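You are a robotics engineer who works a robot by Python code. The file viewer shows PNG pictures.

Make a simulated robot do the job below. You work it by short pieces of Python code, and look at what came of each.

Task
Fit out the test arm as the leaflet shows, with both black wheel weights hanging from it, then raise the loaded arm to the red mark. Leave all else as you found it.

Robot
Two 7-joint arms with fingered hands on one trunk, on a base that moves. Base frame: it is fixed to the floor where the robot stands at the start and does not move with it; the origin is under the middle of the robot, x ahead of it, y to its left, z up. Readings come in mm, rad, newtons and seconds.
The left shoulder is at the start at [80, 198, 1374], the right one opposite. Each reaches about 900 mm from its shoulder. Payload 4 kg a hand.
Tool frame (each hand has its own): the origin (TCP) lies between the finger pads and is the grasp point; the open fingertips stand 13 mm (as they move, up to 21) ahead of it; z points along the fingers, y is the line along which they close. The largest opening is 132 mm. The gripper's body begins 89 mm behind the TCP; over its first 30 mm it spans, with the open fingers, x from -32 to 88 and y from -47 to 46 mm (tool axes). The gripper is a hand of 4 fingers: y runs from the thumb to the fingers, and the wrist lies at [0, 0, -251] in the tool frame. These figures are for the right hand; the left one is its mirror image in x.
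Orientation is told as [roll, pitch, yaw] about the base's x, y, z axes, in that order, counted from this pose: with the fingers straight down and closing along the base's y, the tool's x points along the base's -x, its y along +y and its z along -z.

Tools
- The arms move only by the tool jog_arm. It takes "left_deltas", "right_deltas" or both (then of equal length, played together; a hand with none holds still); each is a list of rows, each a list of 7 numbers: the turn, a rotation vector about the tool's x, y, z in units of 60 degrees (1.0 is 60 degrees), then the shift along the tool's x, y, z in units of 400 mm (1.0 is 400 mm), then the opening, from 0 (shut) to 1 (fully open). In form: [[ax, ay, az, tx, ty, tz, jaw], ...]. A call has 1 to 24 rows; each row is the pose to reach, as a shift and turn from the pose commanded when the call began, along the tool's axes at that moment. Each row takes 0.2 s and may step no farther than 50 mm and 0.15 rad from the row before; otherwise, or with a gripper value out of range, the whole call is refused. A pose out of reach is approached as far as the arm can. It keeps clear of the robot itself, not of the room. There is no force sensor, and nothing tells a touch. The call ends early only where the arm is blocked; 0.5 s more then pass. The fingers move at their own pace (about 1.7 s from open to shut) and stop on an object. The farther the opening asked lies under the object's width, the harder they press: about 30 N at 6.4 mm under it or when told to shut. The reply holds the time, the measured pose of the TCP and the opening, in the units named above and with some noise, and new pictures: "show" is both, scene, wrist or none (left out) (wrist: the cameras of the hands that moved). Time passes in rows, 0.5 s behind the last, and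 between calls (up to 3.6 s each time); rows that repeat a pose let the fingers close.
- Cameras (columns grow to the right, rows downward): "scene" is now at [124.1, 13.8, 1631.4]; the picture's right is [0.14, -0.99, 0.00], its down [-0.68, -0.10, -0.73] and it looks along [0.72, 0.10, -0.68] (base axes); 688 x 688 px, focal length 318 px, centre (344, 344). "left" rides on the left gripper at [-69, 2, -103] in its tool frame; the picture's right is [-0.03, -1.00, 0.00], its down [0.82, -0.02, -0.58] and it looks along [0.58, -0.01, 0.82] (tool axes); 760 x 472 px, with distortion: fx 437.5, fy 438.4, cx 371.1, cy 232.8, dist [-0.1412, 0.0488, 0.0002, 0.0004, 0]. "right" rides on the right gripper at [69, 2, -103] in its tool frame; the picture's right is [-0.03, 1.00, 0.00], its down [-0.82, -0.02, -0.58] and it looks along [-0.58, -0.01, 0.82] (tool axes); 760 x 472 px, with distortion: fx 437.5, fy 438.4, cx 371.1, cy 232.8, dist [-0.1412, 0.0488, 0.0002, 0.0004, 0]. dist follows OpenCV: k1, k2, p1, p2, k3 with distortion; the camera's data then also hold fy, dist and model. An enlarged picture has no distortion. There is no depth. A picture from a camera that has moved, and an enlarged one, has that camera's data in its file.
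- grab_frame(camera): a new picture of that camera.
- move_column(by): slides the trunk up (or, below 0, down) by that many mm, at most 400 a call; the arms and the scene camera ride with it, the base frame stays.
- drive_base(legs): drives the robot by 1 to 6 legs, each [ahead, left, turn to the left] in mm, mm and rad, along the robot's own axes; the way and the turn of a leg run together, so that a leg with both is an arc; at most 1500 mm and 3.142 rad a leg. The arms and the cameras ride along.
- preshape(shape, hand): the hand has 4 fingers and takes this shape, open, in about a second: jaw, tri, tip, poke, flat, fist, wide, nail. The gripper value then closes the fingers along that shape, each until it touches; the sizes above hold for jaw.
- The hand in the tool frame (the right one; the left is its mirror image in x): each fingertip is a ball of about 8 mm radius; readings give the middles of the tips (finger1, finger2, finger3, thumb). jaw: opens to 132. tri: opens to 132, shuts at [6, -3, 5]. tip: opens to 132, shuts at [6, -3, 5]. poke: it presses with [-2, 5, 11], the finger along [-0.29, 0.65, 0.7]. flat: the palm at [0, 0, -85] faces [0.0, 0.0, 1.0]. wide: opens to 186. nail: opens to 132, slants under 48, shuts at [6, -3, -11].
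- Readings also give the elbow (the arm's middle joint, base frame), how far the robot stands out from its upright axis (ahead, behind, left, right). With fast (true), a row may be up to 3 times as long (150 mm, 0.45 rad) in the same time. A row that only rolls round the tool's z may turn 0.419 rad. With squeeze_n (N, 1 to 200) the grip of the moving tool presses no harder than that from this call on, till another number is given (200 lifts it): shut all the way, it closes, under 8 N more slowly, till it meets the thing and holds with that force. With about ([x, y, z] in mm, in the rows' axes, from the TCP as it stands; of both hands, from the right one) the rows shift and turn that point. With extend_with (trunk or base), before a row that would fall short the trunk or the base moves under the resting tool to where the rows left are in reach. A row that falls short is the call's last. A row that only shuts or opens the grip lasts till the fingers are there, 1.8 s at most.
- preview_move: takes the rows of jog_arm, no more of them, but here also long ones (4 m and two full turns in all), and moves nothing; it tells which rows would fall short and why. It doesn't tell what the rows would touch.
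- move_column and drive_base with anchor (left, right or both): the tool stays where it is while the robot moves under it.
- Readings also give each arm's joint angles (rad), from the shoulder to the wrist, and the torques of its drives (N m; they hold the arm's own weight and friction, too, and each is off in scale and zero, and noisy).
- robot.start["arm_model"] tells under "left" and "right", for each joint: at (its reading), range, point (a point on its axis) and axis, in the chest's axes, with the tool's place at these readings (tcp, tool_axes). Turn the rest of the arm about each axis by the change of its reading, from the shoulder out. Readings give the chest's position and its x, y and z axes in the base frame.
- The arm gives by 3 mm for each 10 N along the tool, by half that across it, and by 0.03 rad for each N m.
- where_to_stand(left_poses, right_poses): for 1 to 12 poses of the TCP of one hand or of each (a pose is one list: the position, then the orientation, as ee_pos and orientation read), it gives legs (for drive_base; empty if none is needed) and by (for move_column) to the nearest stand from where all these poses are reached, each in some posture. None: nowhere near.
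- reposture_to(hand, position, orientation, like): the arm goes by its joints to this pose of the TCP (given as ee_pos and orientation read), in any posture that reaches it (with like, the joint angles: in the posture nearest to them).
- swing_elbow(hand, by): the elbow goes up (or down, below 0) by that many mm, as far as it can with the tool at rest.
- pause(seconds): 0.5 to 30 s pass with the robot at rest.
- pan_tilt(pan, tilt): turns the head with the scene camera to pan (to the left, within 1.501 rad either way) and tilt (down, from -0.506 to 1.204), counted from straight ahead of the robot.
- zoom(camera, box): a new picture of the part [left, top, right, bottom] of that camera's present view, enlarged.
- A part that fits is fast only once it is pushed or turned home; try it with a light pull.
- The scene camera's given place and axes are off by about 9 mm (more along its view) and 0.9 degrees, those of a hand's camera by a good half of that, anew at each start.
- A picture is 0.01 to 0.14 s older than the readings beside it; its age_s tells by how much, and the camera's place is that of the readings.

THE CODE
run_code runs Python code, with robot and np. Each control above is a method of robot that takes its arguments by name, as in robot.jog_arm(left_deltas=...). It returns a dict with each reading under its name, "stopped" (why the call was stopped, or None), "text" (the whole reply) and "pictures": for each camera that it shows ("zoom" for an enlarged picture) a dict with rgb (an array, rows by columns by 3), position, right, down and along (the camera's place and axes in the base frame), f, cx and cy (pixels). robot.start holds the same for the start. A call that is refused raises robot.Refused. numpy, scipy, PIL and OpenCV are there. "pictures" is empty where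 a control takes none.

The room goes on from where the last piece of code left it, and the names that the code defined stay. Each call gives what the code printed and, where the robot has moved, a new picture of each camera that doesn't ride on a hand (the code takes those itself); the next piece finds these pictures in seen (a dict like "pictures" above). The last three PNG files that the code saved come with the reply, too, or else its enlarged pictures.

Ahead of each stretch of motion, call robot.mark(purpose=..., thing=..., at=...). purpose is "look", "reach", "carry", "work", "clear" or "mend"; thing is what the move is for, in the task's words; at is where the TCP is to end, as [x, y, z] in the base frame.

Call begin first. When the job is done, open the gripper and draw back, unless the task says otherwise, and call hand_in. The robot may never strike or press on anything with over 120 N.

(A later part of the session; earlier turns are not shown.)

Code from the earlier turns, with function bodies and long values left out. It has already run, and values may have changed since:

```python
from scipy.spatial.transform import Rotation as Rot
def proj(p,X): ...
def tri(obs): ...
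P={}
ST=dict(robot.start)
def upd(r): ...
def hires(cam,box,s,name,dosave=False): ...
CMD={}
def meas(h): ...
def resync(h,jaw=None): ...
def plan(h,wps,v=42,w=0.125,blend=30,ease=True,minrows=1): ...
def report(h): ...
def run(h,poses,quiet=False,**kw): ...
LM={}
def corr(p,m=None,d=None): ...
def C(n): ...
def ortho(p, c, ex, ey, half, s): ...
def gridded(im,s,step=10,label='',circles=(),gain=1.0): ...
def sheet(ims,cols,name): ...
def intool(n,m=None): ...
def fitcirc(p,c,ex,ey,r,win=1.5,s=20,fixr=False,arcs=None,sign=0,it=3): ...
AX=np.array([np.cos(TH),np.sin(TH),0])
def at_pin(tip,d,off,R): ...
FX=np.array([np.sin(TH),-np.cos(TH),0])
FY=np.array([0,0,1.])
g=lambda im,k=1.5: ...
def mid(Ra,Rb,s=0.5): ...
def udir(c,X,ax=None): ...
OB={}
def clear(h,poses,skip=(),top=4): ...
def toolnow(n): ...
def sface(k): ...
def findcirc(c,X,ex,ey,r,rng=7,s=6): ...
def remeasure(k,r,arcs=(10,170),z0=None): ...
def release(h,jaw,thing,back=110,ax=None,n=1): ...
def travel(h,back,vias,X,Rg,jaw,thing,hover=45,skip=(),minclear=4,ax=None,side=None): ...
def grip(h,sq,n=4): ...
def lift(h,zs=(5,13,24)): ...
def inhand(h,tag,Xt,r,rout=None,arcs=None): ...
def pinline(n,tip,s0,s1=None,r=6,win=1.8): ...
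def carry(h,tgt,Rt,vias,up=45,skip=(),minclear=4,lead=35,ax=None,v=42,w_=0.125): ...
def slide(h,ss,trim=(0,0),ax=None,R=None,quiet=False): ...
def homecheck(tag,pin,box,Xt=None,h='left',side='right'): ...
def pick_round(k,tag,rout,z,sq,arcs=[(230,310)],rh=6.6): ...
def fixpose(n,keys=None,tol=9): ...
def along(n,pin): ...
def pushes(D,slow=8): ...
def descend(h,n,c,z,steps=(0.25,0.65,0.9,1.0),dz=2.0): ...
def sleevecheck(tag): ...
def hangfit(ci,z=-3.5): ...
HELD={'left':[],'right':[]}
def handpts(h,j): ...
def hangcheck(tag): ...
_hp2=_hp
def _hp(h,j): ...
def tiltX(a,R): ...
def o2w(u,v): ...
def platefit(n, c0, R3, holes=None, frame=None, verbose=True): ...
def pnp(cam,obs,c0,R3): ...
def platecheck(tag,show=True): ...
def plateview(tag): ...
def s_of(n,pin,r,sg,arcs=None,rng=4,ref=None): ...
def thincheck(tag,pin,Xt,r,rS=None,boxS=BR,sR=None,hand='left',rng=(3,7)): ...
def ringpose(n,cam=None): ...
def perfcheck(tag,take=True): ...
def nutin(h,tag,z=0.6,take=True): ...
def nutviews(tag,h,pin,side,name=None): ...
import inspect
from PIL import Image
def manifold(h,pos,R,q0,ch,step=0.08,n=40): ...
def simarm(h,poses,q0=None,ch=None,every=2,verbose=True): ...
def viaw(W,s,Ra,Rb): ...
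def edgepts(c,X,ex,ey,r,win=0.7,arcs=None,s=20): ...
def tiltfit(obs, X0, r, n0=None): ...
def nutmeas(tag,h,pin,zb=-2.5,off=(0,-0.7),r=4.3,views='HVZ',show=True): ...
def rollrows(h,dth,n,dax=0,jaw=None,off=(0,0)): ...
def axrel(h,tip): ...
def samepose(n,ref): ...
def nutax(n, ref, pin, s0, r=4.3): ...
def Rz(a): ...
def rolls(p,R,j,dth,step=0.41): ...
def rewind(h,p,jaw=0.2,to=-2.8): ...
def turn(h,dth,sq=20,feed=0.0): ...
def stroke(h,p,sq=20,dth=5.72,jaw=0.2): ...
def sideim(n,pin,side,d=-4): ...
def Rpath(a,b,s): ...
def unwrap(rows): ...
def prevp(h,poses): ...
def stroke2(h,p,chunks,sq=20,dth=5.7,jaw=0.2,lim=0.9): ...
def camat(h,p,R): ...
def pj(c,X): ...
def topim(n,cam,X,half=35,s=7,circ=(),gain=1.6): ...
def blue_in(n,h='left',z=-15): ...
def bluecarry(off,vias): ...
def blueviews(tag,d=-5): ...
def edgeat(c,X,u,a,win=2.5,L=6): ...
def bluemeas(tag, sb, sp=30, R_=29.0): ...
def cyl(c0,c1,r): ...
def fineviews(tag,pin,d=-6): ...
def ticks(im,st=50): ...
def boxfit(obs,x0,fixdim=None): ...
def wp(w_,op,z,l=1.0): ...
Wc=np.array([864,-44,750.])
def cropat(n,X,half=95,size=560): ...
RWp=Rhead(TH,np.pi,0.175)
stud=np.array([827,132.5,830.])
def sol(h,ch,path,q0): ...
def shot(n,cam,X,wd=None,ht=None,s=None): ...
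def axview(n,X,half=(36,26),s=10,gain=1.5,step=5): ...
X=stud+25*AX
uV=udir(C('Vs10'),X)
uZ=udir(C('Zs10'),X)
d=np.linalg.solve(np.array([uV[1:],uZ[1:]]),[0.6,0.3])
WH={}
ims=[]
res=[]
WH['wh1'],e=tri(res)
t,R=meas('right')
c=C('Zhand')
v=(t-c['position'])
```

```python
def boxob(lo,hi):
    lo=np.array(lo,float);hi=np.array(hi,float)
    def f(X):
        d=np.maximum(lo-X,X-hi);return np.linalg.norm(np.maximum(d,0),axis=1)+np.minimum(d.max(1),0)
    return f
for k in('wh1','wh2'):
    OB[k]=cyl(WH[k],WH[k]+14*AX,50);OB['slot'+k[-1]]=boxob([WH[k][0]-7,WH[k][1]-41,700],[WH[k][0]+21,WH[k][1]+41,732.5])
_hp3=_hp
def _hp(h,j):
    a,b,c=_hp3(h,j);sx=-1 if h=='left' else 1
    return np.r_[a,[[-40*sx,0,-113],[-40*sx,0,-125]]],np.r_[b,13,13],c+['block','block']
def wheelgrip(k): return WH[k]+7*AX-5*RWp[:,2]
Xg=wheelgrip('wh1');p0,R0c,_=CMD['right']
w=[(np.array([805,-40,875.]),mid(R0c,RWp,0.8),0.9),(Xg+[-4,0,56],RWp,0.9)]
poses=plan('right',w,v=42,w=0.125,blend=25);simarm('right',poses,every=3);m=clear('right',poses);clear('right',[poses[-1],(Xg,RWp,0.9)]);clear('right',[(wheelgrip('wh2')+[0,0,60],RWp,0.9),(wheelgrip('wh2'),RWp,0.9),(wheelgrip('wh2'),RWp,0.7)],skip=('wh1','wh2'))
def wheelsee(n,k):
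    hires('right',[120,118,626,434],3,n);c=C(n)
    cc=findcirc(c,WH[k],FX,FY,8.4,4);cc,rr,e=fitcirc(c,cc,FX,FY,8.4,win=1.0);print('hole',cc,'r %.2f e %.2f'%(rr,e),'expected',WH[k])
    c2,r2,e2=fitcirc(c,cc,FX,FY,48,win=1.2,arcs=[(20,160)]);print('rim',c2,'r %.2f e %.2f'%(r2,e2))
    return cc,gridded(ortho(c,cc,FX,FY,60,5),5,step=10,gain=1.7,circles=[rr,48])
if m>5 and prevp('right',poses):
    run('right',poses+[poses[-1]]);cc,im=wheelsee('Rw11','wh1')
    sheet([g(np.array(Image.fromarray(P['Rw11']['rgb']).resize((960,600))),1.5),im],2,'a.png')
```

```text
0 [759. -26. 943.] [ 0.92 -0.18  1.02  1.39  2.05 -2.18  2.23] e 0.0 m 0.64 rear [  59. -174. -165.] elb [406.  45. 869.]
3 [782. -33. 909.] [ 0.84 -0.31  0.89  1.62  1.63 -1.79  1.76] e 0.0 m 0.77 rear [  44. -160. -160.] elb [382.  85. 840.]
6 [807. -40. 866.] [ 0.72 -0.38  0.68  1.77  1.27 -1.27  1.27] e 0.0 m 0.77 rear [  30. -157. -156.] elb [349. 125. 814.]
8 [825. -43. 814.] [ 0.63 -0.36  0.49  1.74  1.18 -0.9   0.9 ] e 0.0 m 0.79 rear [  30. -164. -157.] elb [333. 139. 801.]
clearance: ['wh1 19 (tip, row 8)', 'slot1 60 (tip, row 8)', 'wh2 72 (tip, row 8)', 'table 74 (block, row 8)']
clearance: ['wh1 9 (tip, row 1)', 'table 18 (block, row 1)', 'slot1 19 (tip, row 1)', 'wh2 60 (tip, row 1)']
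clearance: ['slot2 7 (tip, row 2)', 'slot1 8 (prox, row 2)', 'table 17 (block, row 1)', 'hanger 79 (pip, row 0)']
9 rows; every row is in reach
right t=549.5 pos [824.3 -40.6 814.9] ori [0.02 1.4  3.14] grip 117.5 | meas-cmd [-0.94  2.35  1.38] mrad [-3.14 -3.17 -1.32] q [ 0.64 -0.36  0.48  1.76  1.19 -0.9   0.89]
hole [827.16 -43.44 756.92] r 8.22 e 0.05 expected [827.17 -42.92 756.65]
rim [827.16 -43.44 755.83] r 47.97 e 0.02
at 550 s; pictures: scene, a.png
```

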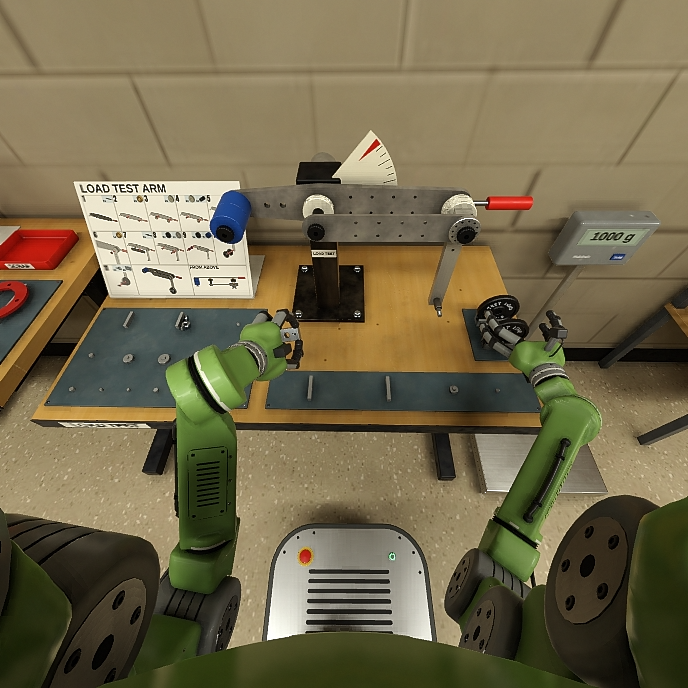

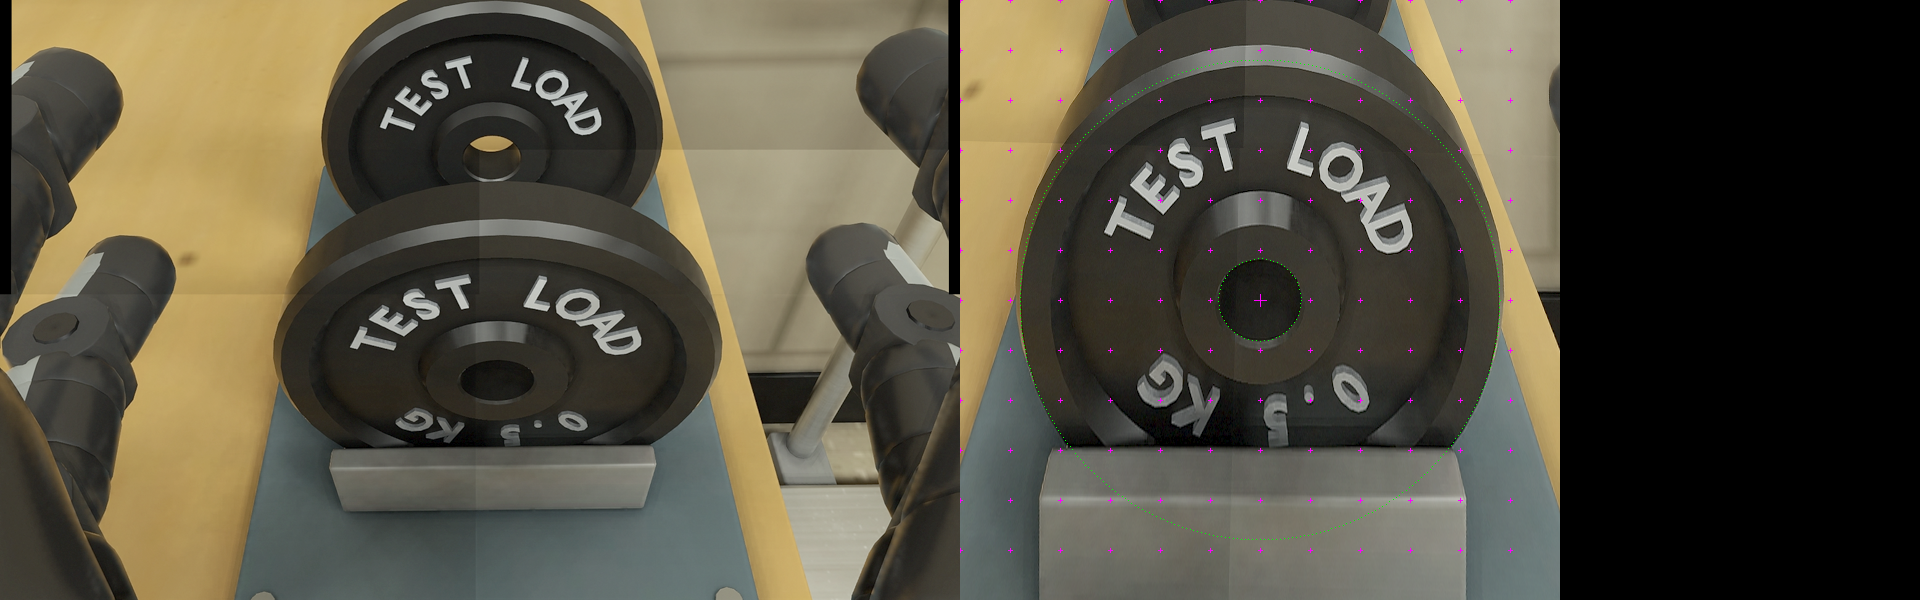

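```python
p0,R,j=CMD['right'];pg=Xg+[0.5,-1.8,-0.5]
run('right',[(np.r_[p0[:2]+(pg[:2]-p0[:2])*min(1,s*2),p0[2]+(pg[2]-p0[2])*s],R,j) for s in(0.2,0.55,0.85,1.0)])
t,R=meas('right');print(np.array([t+R@np.array(f) for f in ST['right_fingertips']])-WH['wh1']-7*AX)
shot('Vw12','left',WH['wh1'],200,156,6);shot('Zw12','scene',WH['wh1'],80,80,12)
sheet([cropat('Vw12',WH['wh1'],size=700),cropat('Zw12',WH['wh1'],size=700)],2,'a.png')
```

```text
right t=550.8 pos [829.3 -41.  757. ] ori [0.02 1.4  3.14] grip 117.5 | meas-cmd [-0.44  3.75 -0.02] mrad [-3.31 -1.17 -2.3 ] q [ 0.63 -0.3   0.36  1.65  1.32 -0.79  0.65]
[[  2.   -64.85  17.91]
 [ -4.27 -64.64 -17.84]
 [ -1.58  68.83 -18.38]
 [  4.08  69.13  17.89]]
at 551 s; pictures: scene, a.png
```

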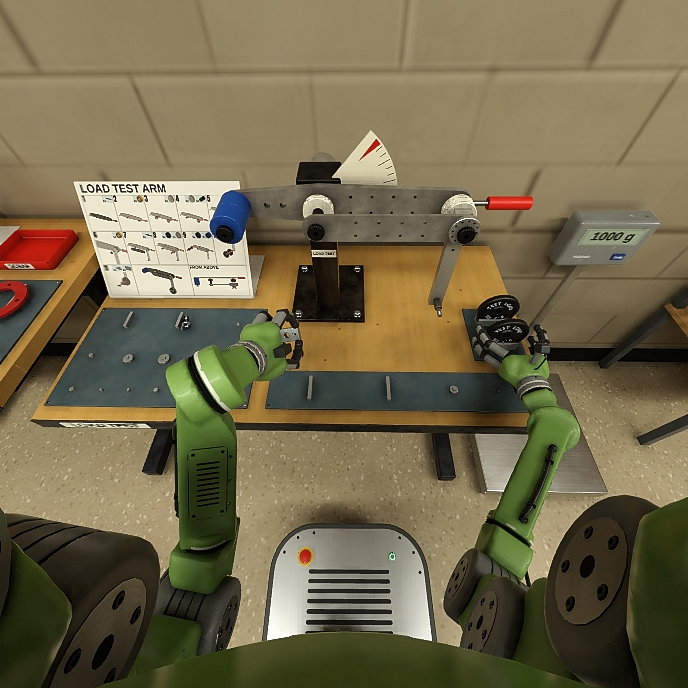

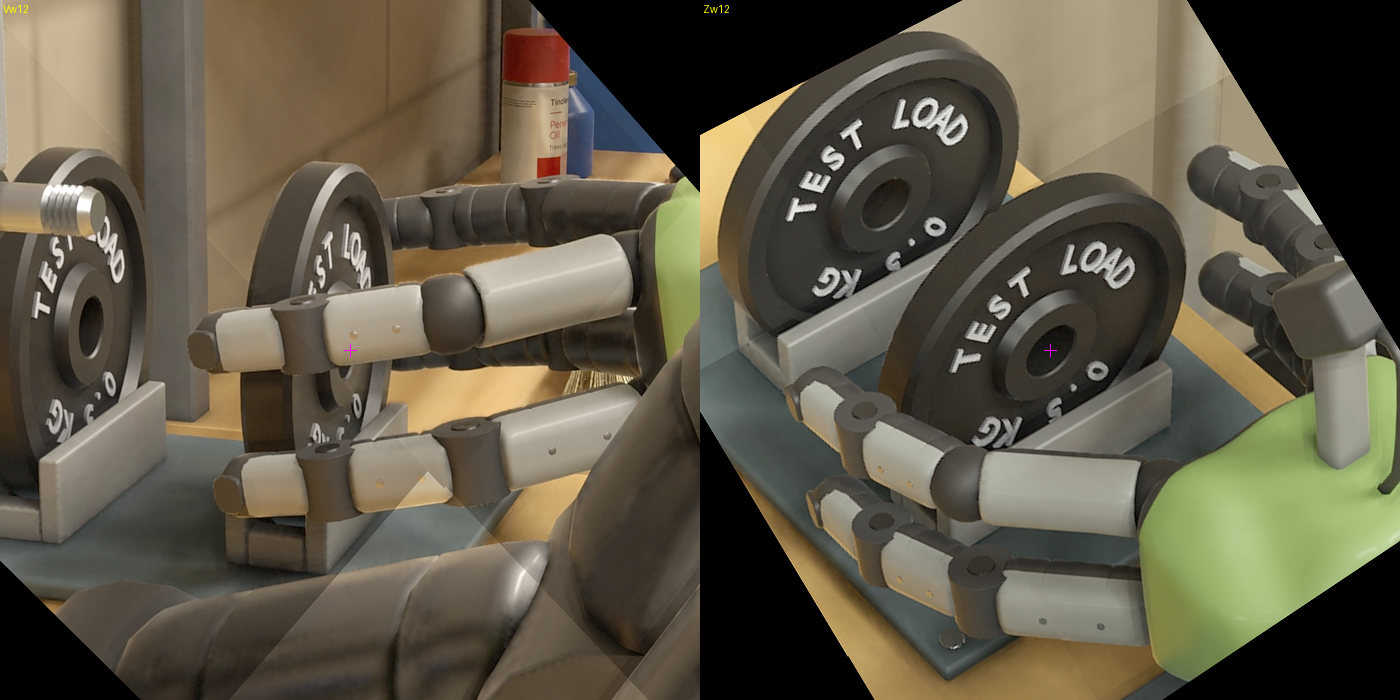

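```python
p,R,_=CMD['right'];p=p+[0,-1.5,0]
run('right',[(p,R,0.9),(p,R,0.0),(p,R,0.0)],squeeze_n=36);print(ST['right_fingertips'])
robot.mark(purpose='carry',thing='first black wheel weight',at=[float(x) for x in LM['tS']+38*AX])
CMD['right'][0]=CMD['right'][0]
lift('right',(4,12,25,40));report('right');print(ST['right_joint torques'],ST['right_fingertips'])
def wheelin(n):
    hires('right',[120,60,626,400],3,n);ci=intool(n)
    a=Rot.from_rotvec([0,0.175,0]).as_matrix()@np.array([0,0,1.]);a=RWp.T@AX;ex=RWp.T@FX;ey=RWp.T@FY
    c0=np.array([0,0,3.5])-7*a;cc=findcirc(ci,c0,ex,ey,8.3,5);cc,rr,e=fitcirc(ci,cc,ex,ey,8.3,win=1.0)
    pts=np.r_[edgepts(ci,cc,ex,ey,41.5,win=2.0,s=10)];pts2=edgepts(ci,cc,ex,ey,47.7,win=1.5,arcs=[(30,150)],s=10)
    print('hole',cc,'r %.2f'%rr);c2,r2,e2=fitcirc(ci,cc,ex,ey,48,win=1.5,arcs=[(20,160)],s=10);print('rim',c2,'r %.2f e %.2f'%(r2,e2))
    return cc,gridded(ortho(ci,cc,ex,ey,60,5),5,step=10,gain=1.7,circles=[rr,41.5,48])
cw,im=wheelin('Gw13');sheet([g(np.array(Image.fromarray(P['Gw13']['rgb']).resize((893,600))),1.5),im],2,'a.png')
```

```text
right t=552.9 pos [830.3 -44.7 757.5] ori [0.02 1.4  3.14] grip 83.0 | meas-cmd [0.56 1.55 0.48] mrad [-3.31 -4.17 -2.31] q [ 0.63 -0.3   0.36  1.65  1.32 -0.79  0.65]
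[[17.5, 49.8, 4.3], [-17.6, 50.3, 5.4], [-18.7, -52.1, 5.5], [18.6, -52.9, 5.3]]
right t=554.0 pos [828.6 -44.9 797. ] ori [0.01 1.39 3.13] grip 82.9 | meas-cmd [-1.14  1.35 -0.02] mrad [-2.43  1.83 -4.38] q [ 0.64 -0.34  0.45  1.71  1.22 -0.87  0.83]
[-1.07, 12.16, 15.16, 12.07, 2.09, 1.61, 0.09] [[18.1, 49.7, 5.5], [-17.6, 50.3, 5.4], [-18.7, -52.1, 5.5], [18.6, -52.9, 5.3]]
hole [-1.1  -1.25 -3.41] r 8.31
rim [-1.27 -1.31 -3.38] r 47.28 e 0.01
at 554 s; pictures: scene, a.png
```

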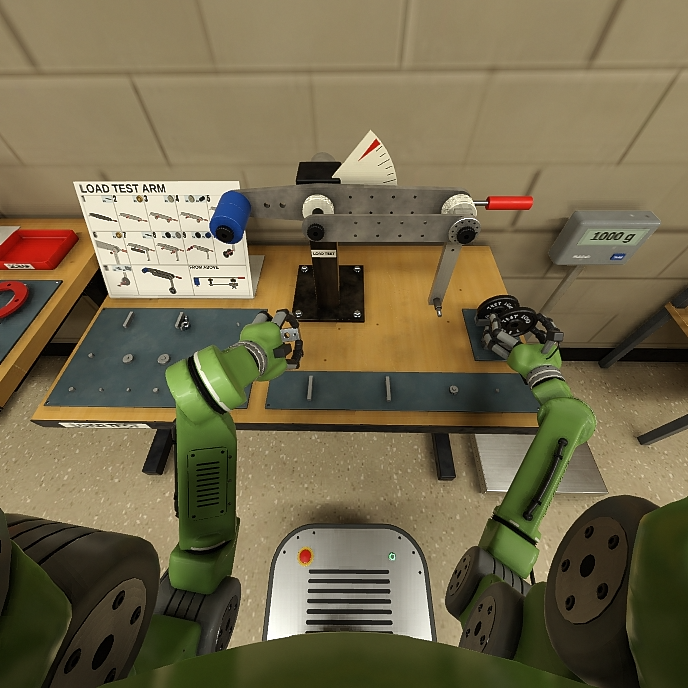

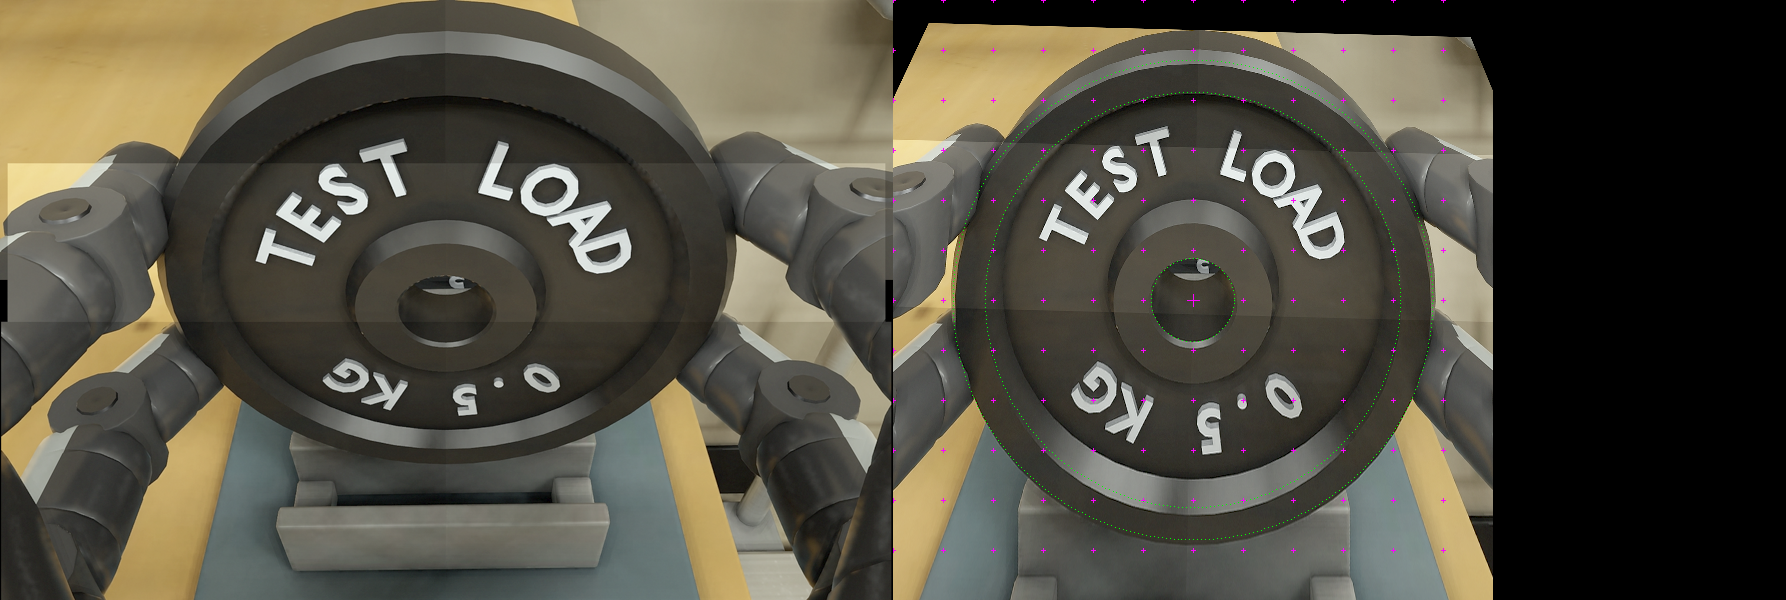

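```python
aT=RWp.T@AX
OB.pop('wh1');OB['stud']=cyl(LM['tS'],LM['tS']+50*AX,8)
HELD['right']=[(list(np.array([0,0,3.5])+43*(np.cos(a)*(RWp.T@FX)+np.sin(a)*(RWp.T@FY))),7.5) for a in np.arange(0,6.28,0.3)]+[([0,0,3.5],7)]
def wheelcarry(cw,vias,d=-7,trim=(0,0,0)):
    tgt=at_pin(LM['tS'],d,cw+14*aT,RWp)+trim;w=[(np.array(v,float),RWp) for v in vias]+[(tgt-8*AX+[0,-25,0],RWp),(tgt,RWp)]
    poses=plan('right',w,v=38,blend=25);simarm('right',poses,every=2);m=clear('right',poses)
    if m>3 and prevp('right',poses): run('right',poses+[poses[-1]]);print(axrel('right',LM['tS']))
def wheelviews(tag,d=-3):
    X=LM['tS']+d*AX;shot('V'+tag,'left',X,126,150,6);shot('Z'+tag,'scene',X,70,70,12)
    sheet([axview('V'+tag,X,(56,56),7),axview('Z'+tag,X,(56,56),7,gain=1.8)],2,'a.png')
wheelcarry(cw,[(802,5,826)],trim=(0,-1.5,0));wheelviews('w14')
```

```text
0 [823. -34. 804.] [ 0.62 -0.37  0.46  1.75  1.19 -0.86  0.86] e 0.0 m 0.78 rear [  28. -163. -156.] elb [328. 146. 801.]
2 [802.  21. 826.] [ 0.48 -0.54  0.51  1.92  0.99 -0.79  1.03] e 0.0 m 0.61 rear [   2. -158. -144.] elb [288. 165. 808.]
4 [802.  84. 830.] [ 0.23 -0.64  0.55  1.96  0.58 -0.61  1.31] e 0.0 m 0.51 rear [ -19. -175. -135.] elb [261. 158. 816.]
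6 [810. 131. 831.] [ 0.02 -0.65  0.58  1.94  0.15 -0.56  1.71] e 0.0 m 0.50 rear [ -24. -196. -134.] elb [260. 141. 818.]
clearance: ['stud 6 (tip, row 6)', 'hanger 6 (tip, row 6)', 'slot1 21 (held, row 0)', 'table 46 (held, row 0)']
7 rows; every row is in reach
STOPPED: stopped in row 6 (right hand): the arm was blocked (arm near the robot's body); the commanded pose is now the measured one
clock: 555.6
left_ee_pos: [737.4, 453.9, 880.4]
left_orientation: [-0.873, 0.249, 1.521]
left_grip_width: 28.1
left_shape: jaw
left_fingertips: [[-17.8, 17.8, 3.0], [17.8, 16.7, 3.1], [18.8, -19.0, 2.7], [-18.3, -18.2, 4.3]]
left_joint angles: [-0.148, -0.644, 0.925, 2.126, 2.648, 1.827, -0.326]
left_joint torques: [-0.14, 4.49, 9.17, 3.66, -0.11, -0.82, -0.02]
left_elbow: [314.5, 538.6, 834.5]
right_ee_pos: [802.0, 63.4, 830.0]
right_orientation: [0.015, 1.394, 3.134]
right_grip_width: 82.6
right_shape: jaw
right_fingertips: [[18.1, 49.7, 5.5], [-17.6, 50.3, 5.4], [-17.7, -53.3, 5.4], [18.6, -52.9, 5.3]]
right_joint angles: [0.311, -0.644, 0.586, 1.937, 0.717, -0.649, 1.203]
right_joint torques: [-1.41, 7.38, 14.22, 12.4, 1.2, 2.11, 0.11]
right_elbow: [264.7, 162.5, 814.4]
right joints allow a turn about the tool's z of: [0.0, -4.189]
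trunk travel left (down, up): [-531.0, 309.0]
robot x, y, heading: [254.2, 337.0, 0.001]
stands out: [564.0, 275.0, 275.0, 345.0]
chest position: [258.4, 337.8, 1121.1]
chest axes: [[1.0, -0.0008, -0.0016], [0.0008, 1.0, 0.0008], [0.0016, -0.0008, 1.0]]
head pan, tilt: [0.002, 0.949]
stopped in row 6 (right hand): the arm was blocked (arm near the robot's body); the commanded pose is now the measured one
right t=555.6 pos [802.   63.4 830. ] ori [0.01 1.39 3.13] grip 82.6 | meas-cmd [0. 0. 0.] mrad [0. 0. 0.] q [ 0.31 -0.64  0.59  1.94  0.72 -0.65  1.2 ]
[-23.74 -70.13  -0.75]
at 556 s; pictures: scene, a.png
```

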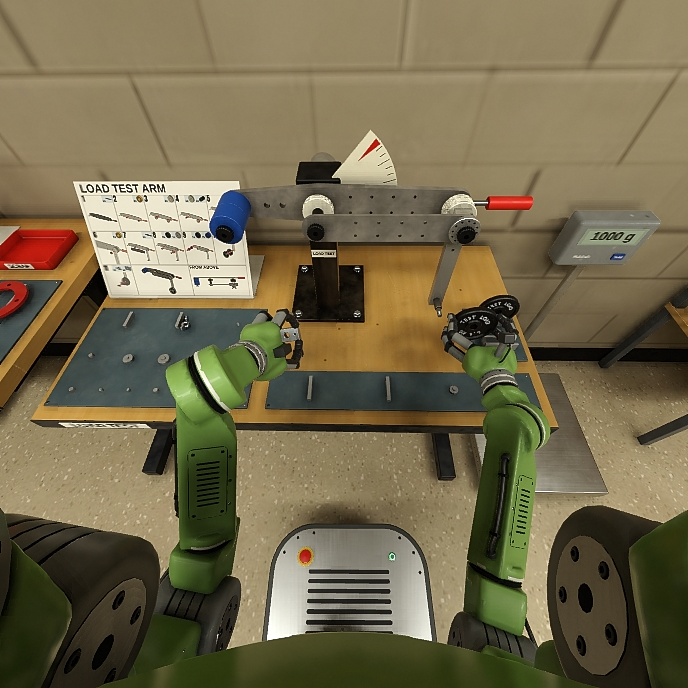

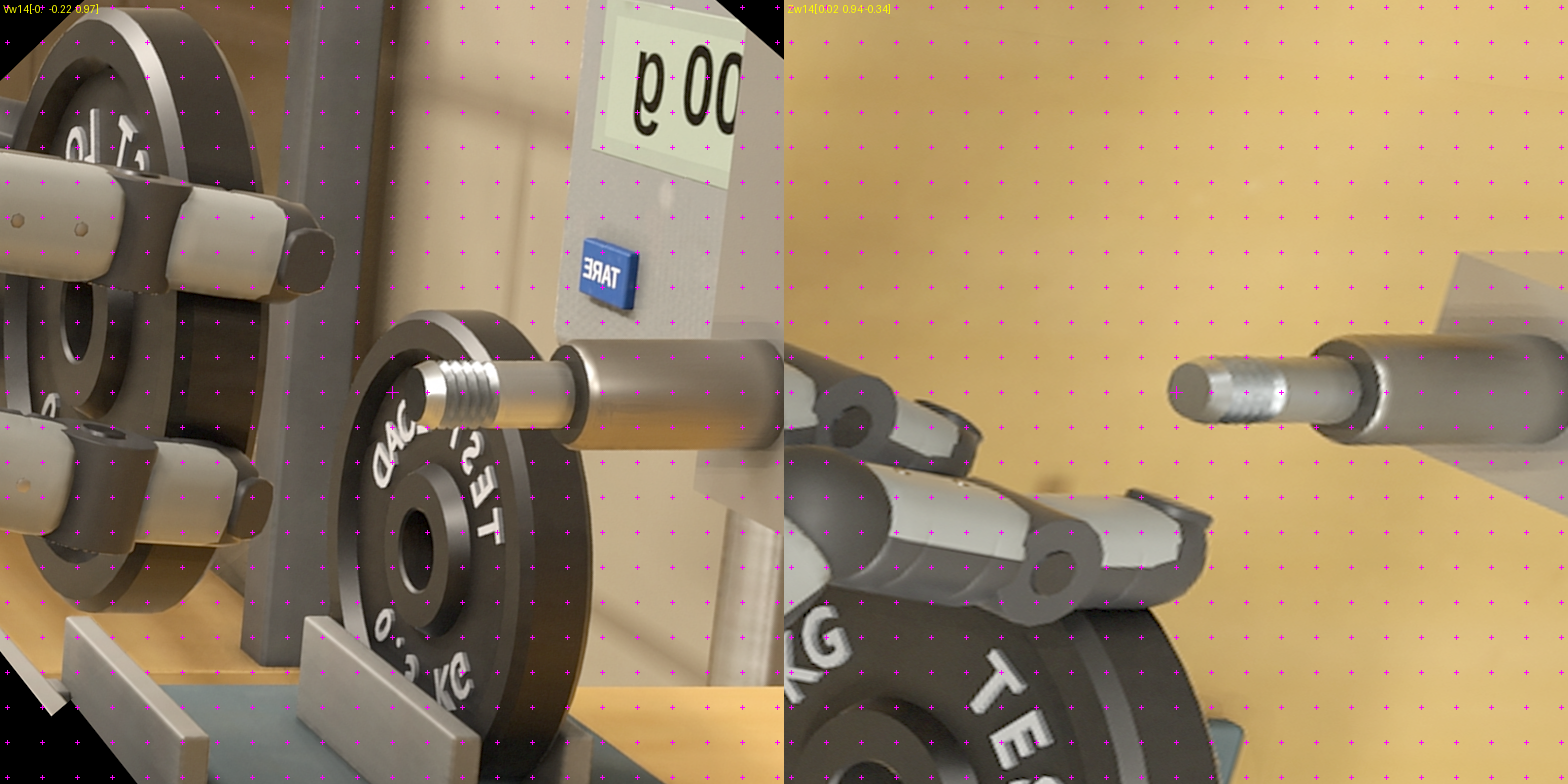

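```python
robot.mark(purpose='mend',thing='first black wheel weight',at=[float(x) for x in at_pin(LM['tS'],-7,cw+14*aT,RWp)])
r=upd(robot.drive_base(legs=[[-45,-15,0]]));print(ST['robot x, y, heading'],ST['chest position'],r['stopped'])
resync('right');resync('left');ST['stopped']=None
robot.mark(purpose='carry',thing='first black wheel weight',at=[float(x) for x in LM['tS']+38*AX])
wheelcarry(cw,[(795,75,830)],trim=(0,-1.5,0));wheelviews('w14')
```

```text
[214.0, 323.4, 0.002] [213.3, 322.4, 1118.0] None
0 [770.  58. 829.] [ 0.25 -0.59  0.57  1.92  0.6  -0.64  1.31] e 0.0 m 0.56 rear [ -13. -175. -139.] elb [232. 140. 810.]
2 [804. 114. 831.] [ 0.02 -0.53  0.61  1.82  0.16 -0.59  1.72] e 0.0 m 0.62 rear [  -7. -196. -145.] elb [257. 125. 809.]
3 [810. 131. 831.] [-0.04 -0.51  0.61  1.81  0.04 -0.6   1.83] e 0.0 m 0.65 rear [  -3. -201. -147.] elb [263. 123. 808.]
clearance: ['stud 6 (tip, row 3)', 'hanger 6 (tip, row 3)', 'table 71 (held, row 0)', 'slot1 77 (held, row 0)']
4 rows; every row is in reach
right t=560.3 pos [807.5 132.1 832.5] ori [ 0.02  1.4  -3.14] grip 83.0 | meas-cmd [-2.03  1.44  1.26] mrad [-3.13 -4.18  1.86] q [-0.04 -0.54  0.64  1.8   0.03 -0.59  1.83]
[-19.48  -1.34   1.75]
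at 560 s; pictures: scene, a.png
```

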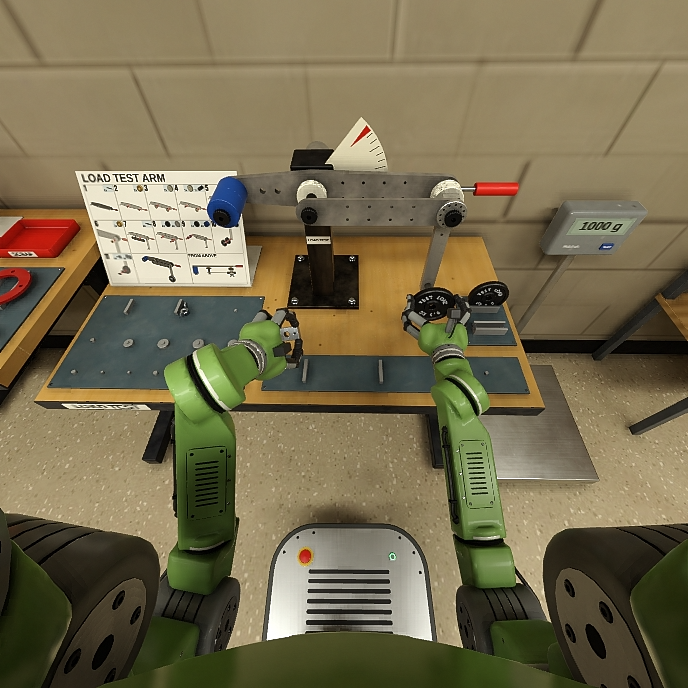

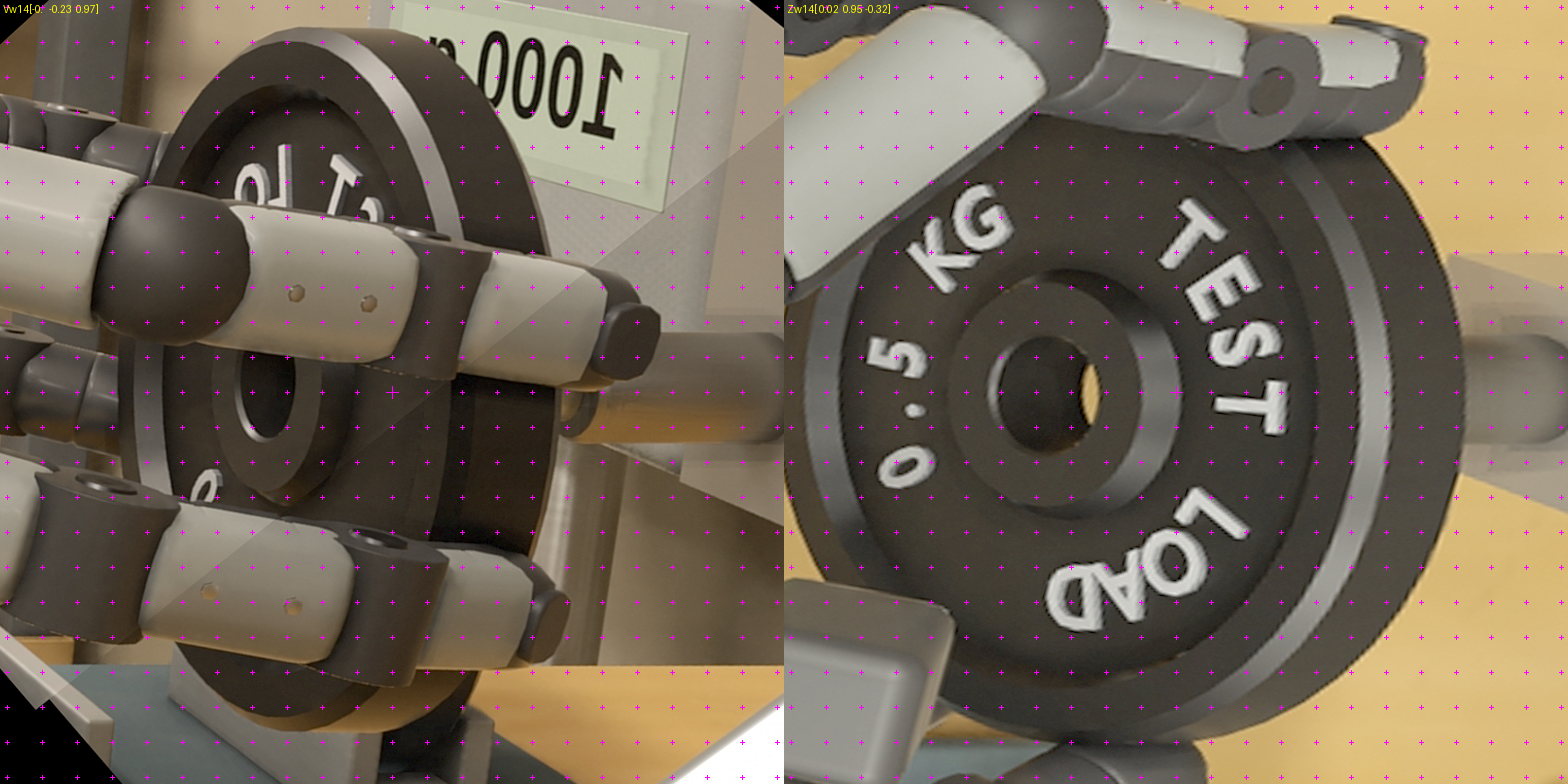

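```python
slide('right',[2,8,17,23,24.5],trim=(0.2,-1.0));print(axrel('right',LM['tS']));wheelviews('w15',d=14)
```

```text
right t=561.8 pos [832.6 130.4 830.8] ori [ 0.02  1.4  -3.14] grip 83.0 | meas-cmd [-1.43 -0.02  0.56] mrad [-3.47 -4.18  1.89] q [-0.03 -0.45  0.64  1.72  0.05 -0.58  1.81]
[ 5.65 -2.59  0.05]
at 562 s; pictures: scene, a.png
```

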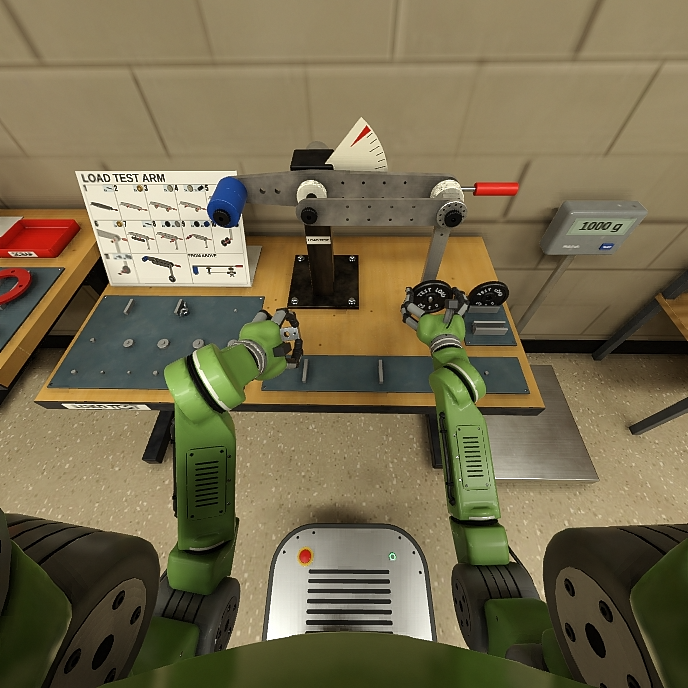

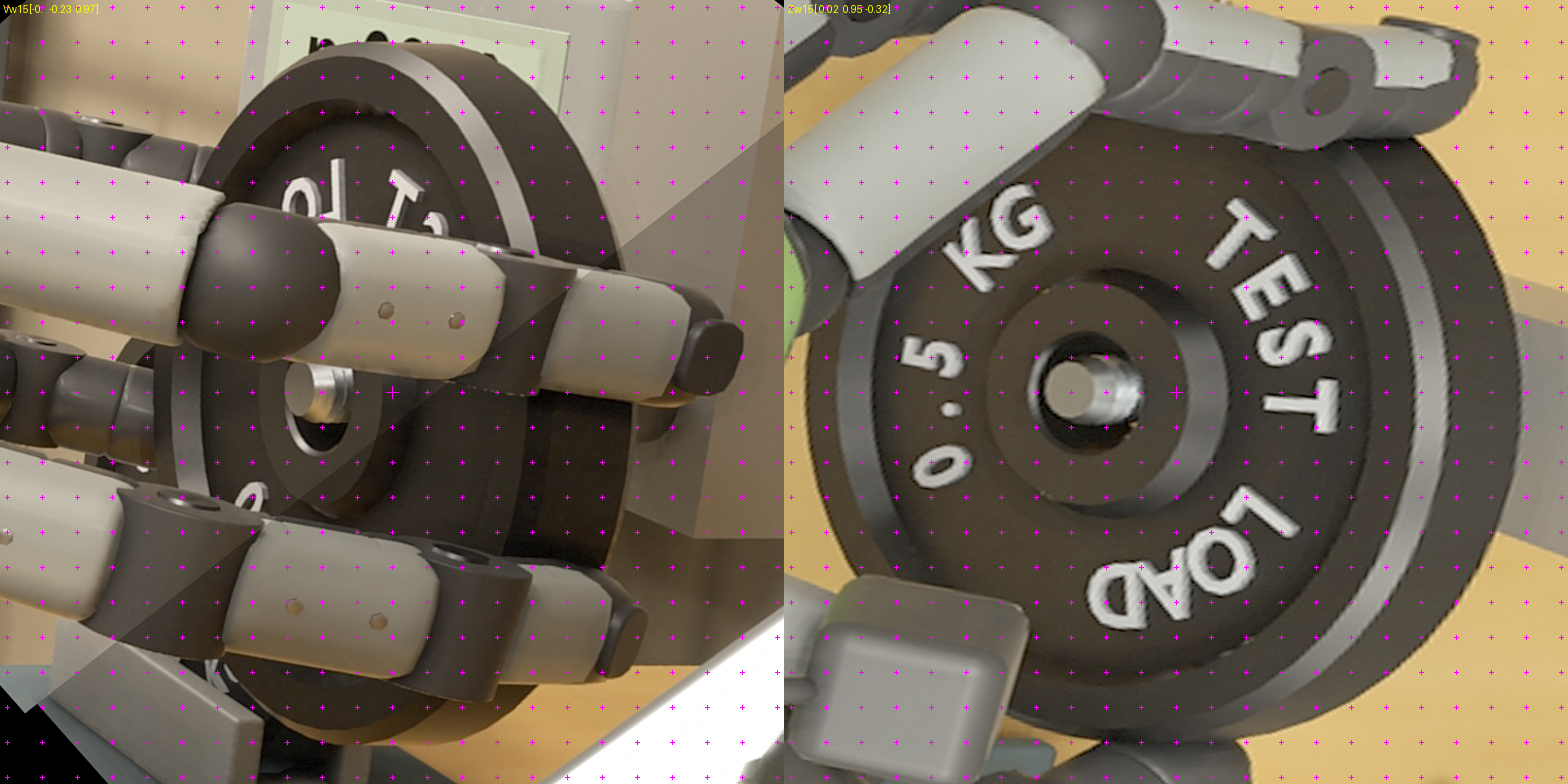

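```python
slide('right',[0.5,3,6,10],trim=(0.8,0.75));a=axrel('right',LM['tS']);lag=(meas('right')[0]-CMD['right'][0])@AX;print(a,lag)
if lag>-3:
    D=50-12.3-a[0]+2.0
    slide('right',[5,D-7,D-2.5,D,D]);print(axrel('right',LM['tS']),ST['right_joint torques'])
wheelviews('w16',d=38)
```

```text
right t=563.9 pos [843.5 132.  830.8] ori [ 0.02  1.4  -3.14] grip 83.0 | meas-cmd [-0.53  0.96 -0.19] mrad [-3.31 -1.18  1.88] q [-0.04 -0.42  0.64  1.69  0.05 -0.59  1.82]
[16.52 -0.79  0.05] -0.5454922843450036
right t=565.4 pos [865.9 129.7 831.3] ori [ 0.03  1.4  -3.13] grip 83.0 | meas-cmd [-1.31 -0.92  0.31] mrad [-4.53 -0.18 -1.01] q [-0.03 -0.35  0.64  1.62  0.06 -0.59  1.81]
[38.95 -2.69  0.55] [-1.76, 19.82, 24.65, 18.23, -0.14, 4.46, 0.12]
at 565 s; pictures: scene, a.png
```

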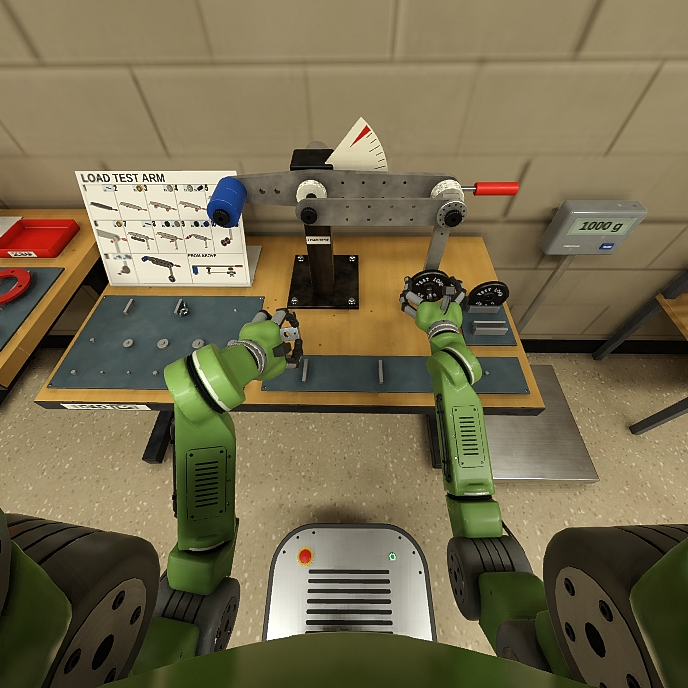

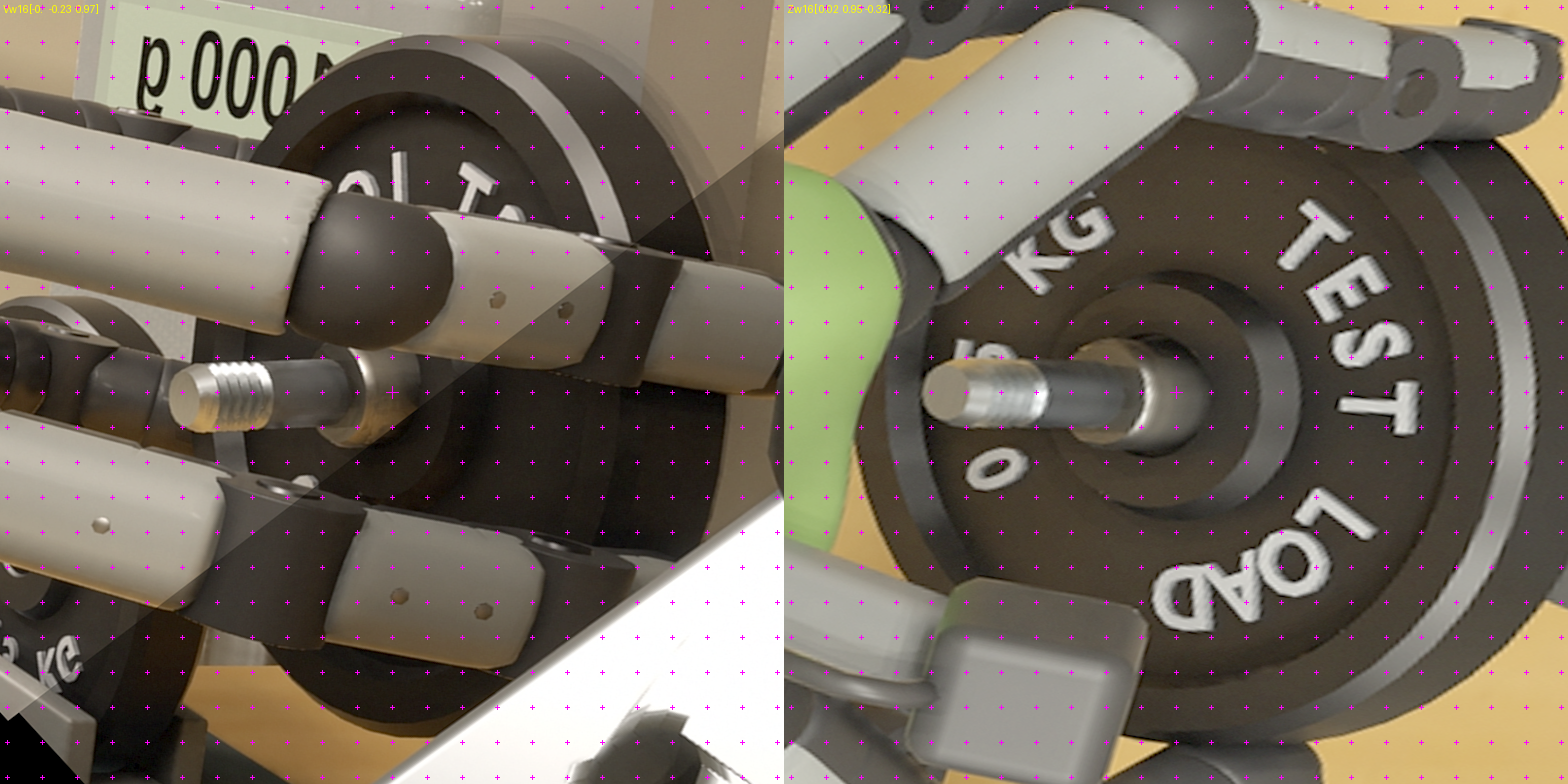

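```python
p,R,j=CMD['right'];R2=Rot.from_rotvec(-0.02*(-FX)).as_matrix()@R   # nose up
print('tool z',R[:,2],R2[:,2])
p1=p+[0,0.5,-1.7]
run('right',[(p1,R2,j),(p1,R2,j)]);print(axrel('right',LM['tS']),ST['right_joint torques'])
X=LM['tS']+26*AX;shot('Vw17','left',X);im0=axview('Vw17',X,(36,20),10,gain=1.8)
slide('right',[2,4.5,6,6]);print(axrel('right',LM['tS']),ST['right_joint torques'])
shot('Vw18','left',X);sheet([im0,axview('Vw18',X,(36,20),10,gain=1.8)],2,'a.png')
```

```text
tool z [ 0.98 -0.02 -0.17] [ 0.99 -0.02 -0.15]
right t=566.3 pos [866.8 132.4 831.7] ori [ 0.02  1.42 -3.14] grip 83.0 | meas-cmd [-0.41  1.28  2.41] mrad [-3.52 -6.18  0.86] q [-0.03 -0.34  0.62  1.62  0.03 -0.55  1.81]
[39.81  0.03  0.95] [-1.94, 16.34, 20.82, 15.16, 0.07, 3.12, 0.13]
right t=567.6 pos [871.8 131.5 831.3] ori [ 0.02  1.42 -3.14] grip 83.0 | meas-cmd [-1.41  0.49  2.01] mrad [-3.22 -7.18  0.83] q [-0.03 -0.33  0.62  1.6   0.03 -0.54  1.8 ]
[44.82 -0.78  0.55] [-2.08, 13.67, 17.19, 11.85, 0.03, 2.1, 0.13]
at 568 s; pictures: scene, a.png
```

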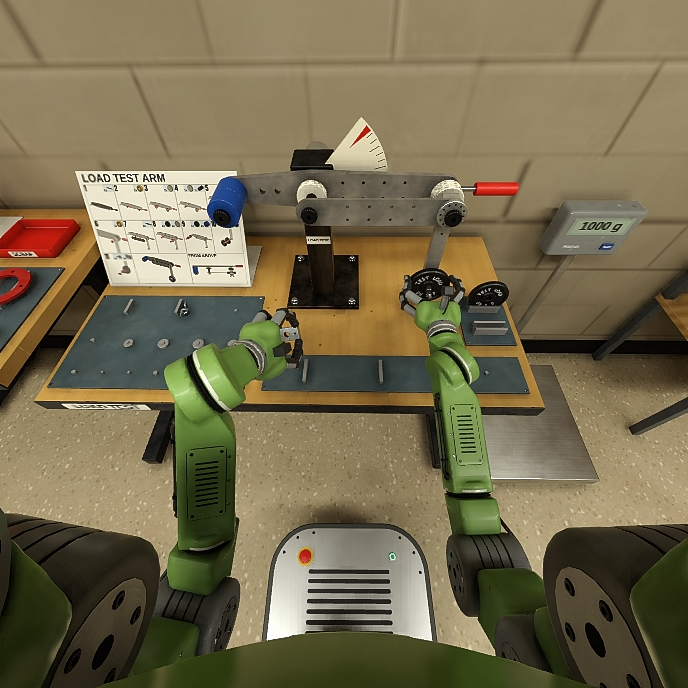

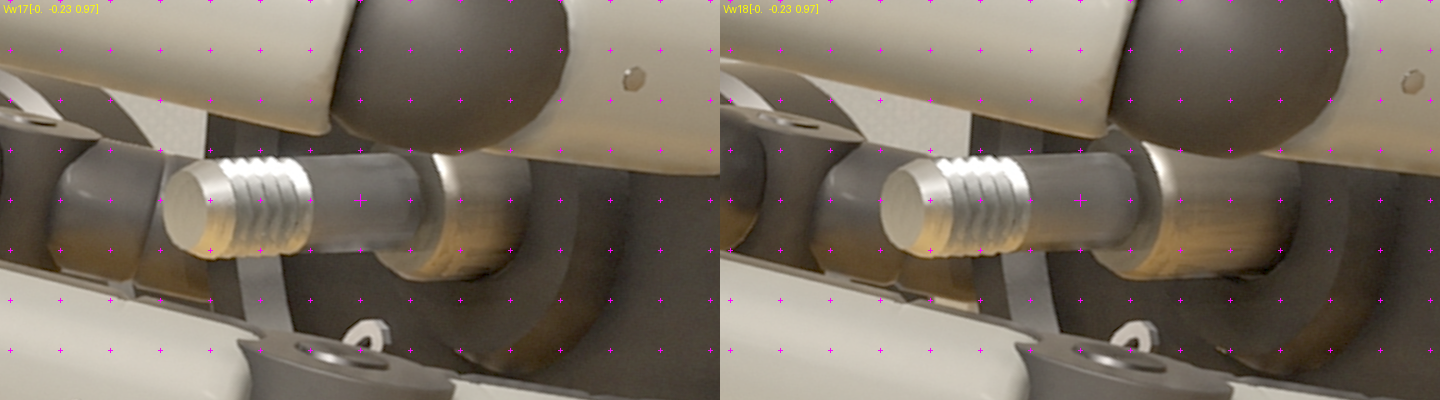

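```python
slide('right',[1.5,2.5]);print(axrel('right',LM['tS']))
shot('Vw19','left',X);im0=axview('Vw19',X,(36,20),10,gain=1.8)
HELD['right']=[];OB['hw']=cyl(LM['tS']+44*AX,LM['tS']+58*AX,50);OB['stud']=cyl(LM['tS']+6*AX,LM['tS']+58*AX,8)
p,R,_=CMD['right'];p1=p-2.5*AX+[0,0,0.5]
robot.mark(purpose='clear',thing='first black wheel weight',at=[float(x) for x in p1-62*AX])
run('right',[(p1,R,0.0),(p1,R,0.88)],quiet=True)
Xg=wheelgrip('wh2')-1.0*AX
w=[(p1-64*AX,R,0.88),(np.array([812,30,838.]),RWp,0.88),(np.array([850,-45,832.]),RWp),(Xg+[-4,-1.5,58],RWp)]
poses=[(p1-5*AX,R,0.88)]+plan('right',w,v=42,blend=14);simarm('right',poses,every=2);m=clear('right',poses[1:],skip=('hanger',),top=5)
if m>4 and prevp('right',poses):
    robot.mark(purpose='reach',thing='second black wheel weight',at=[float(x) for x in Xg])
    run('right',poses+[poses[-1]])
    if not ST['stopped']: cc,im=wheelsee('Rw21','wh2')
    shot('Vw20','left',X);shot('Zw20','scene',X)
    sheet([im0,axview('Vw20',X,(36,20),10,gain=1.8),axview('Zw20',X,(36,20),10,gain=1.8)],2,'a.png')
```

```text
right t=568.5 pos [872.3 131.2 832.2] ori [ 0.03  1.43 -3.13] grip 83.0 | meas-cmd [-3.41  0.23  2.91] mrad [ -3.77 -11.19   1.87] q [-0.03 -0.32  0.61  1.59  0.03 -0.53  1.8 ]
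[45.33 -1.08  1.45]
0 [868. 131. 830.] [-0.03 -0.33  0.61  1.6   0.03 -0.55  1.81] e 0.0 m 0.82 rear [  23. -200. -159.] elb [319. 126. 808.]
2 [818. 131. 830.] [-0.04 -0.49  0.61  1.77  0.02 -0.55  1.83] e 0.0 m 0.66 rear [  -1. -201. -148.] elb [269. 124. 808.]
4 [811.  62. 835.] [ 0.21 -0.49  0.62  1.79  0.54 -0.64  1.38] e 0.0 m 0.66 rear [   0. -181. -148.] elb [271. 130. 808.]
6 [831.  -7. 835.] [ 0.41 -0.33  0.57  1.69  0.87 -0.77  1.14] e 0.0 m 0.82 rear [  27. -176. -158.] elb [310. 117. 805.]
8 [882. -46. 821.] [ 0.45 -0.11  0.5   1.48  0.96 -0.74  1.02] e 0.0 m 0.95 rear [  61. -190. -167.] elb [363.  91. 810.]
9 [899. -46. 815.] [ 0.43 -0.05  0.47  1.42  0.95 -0.71  1.  ] e 0.0 m 0.92 rear [  70. -194. -168.] elb [376.  86. 812.]
clearance: ['hw 11 (tip, row 0)', 'stud 11 (tip, row 3)', 'wh2 18 (tip, row 8)', 'slot2 61 (tip, row 8)', 'slot1 61 (block, row 8)']
10 rows; every row is in reach
right t=573.4 pos [897.  -45.2 816.3] ori [ 0.01  1.4  -3.14] grip 116.3 | meas-cmd [-2.25  0.58  0.81] mrad [-2.61 -7.19  7.81] q [ 0.44 -0.08  0.52  1.4   0.97 -0.7   0.98]
hole [902.18 -44.16 757.35] r 8.26 e 0.03 expected [902.17 -44.26 756.62]
rim [902.18 -44.19 756.17] r 48.18 e 0.02
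at 573 s; pictures: scene, a.png
```

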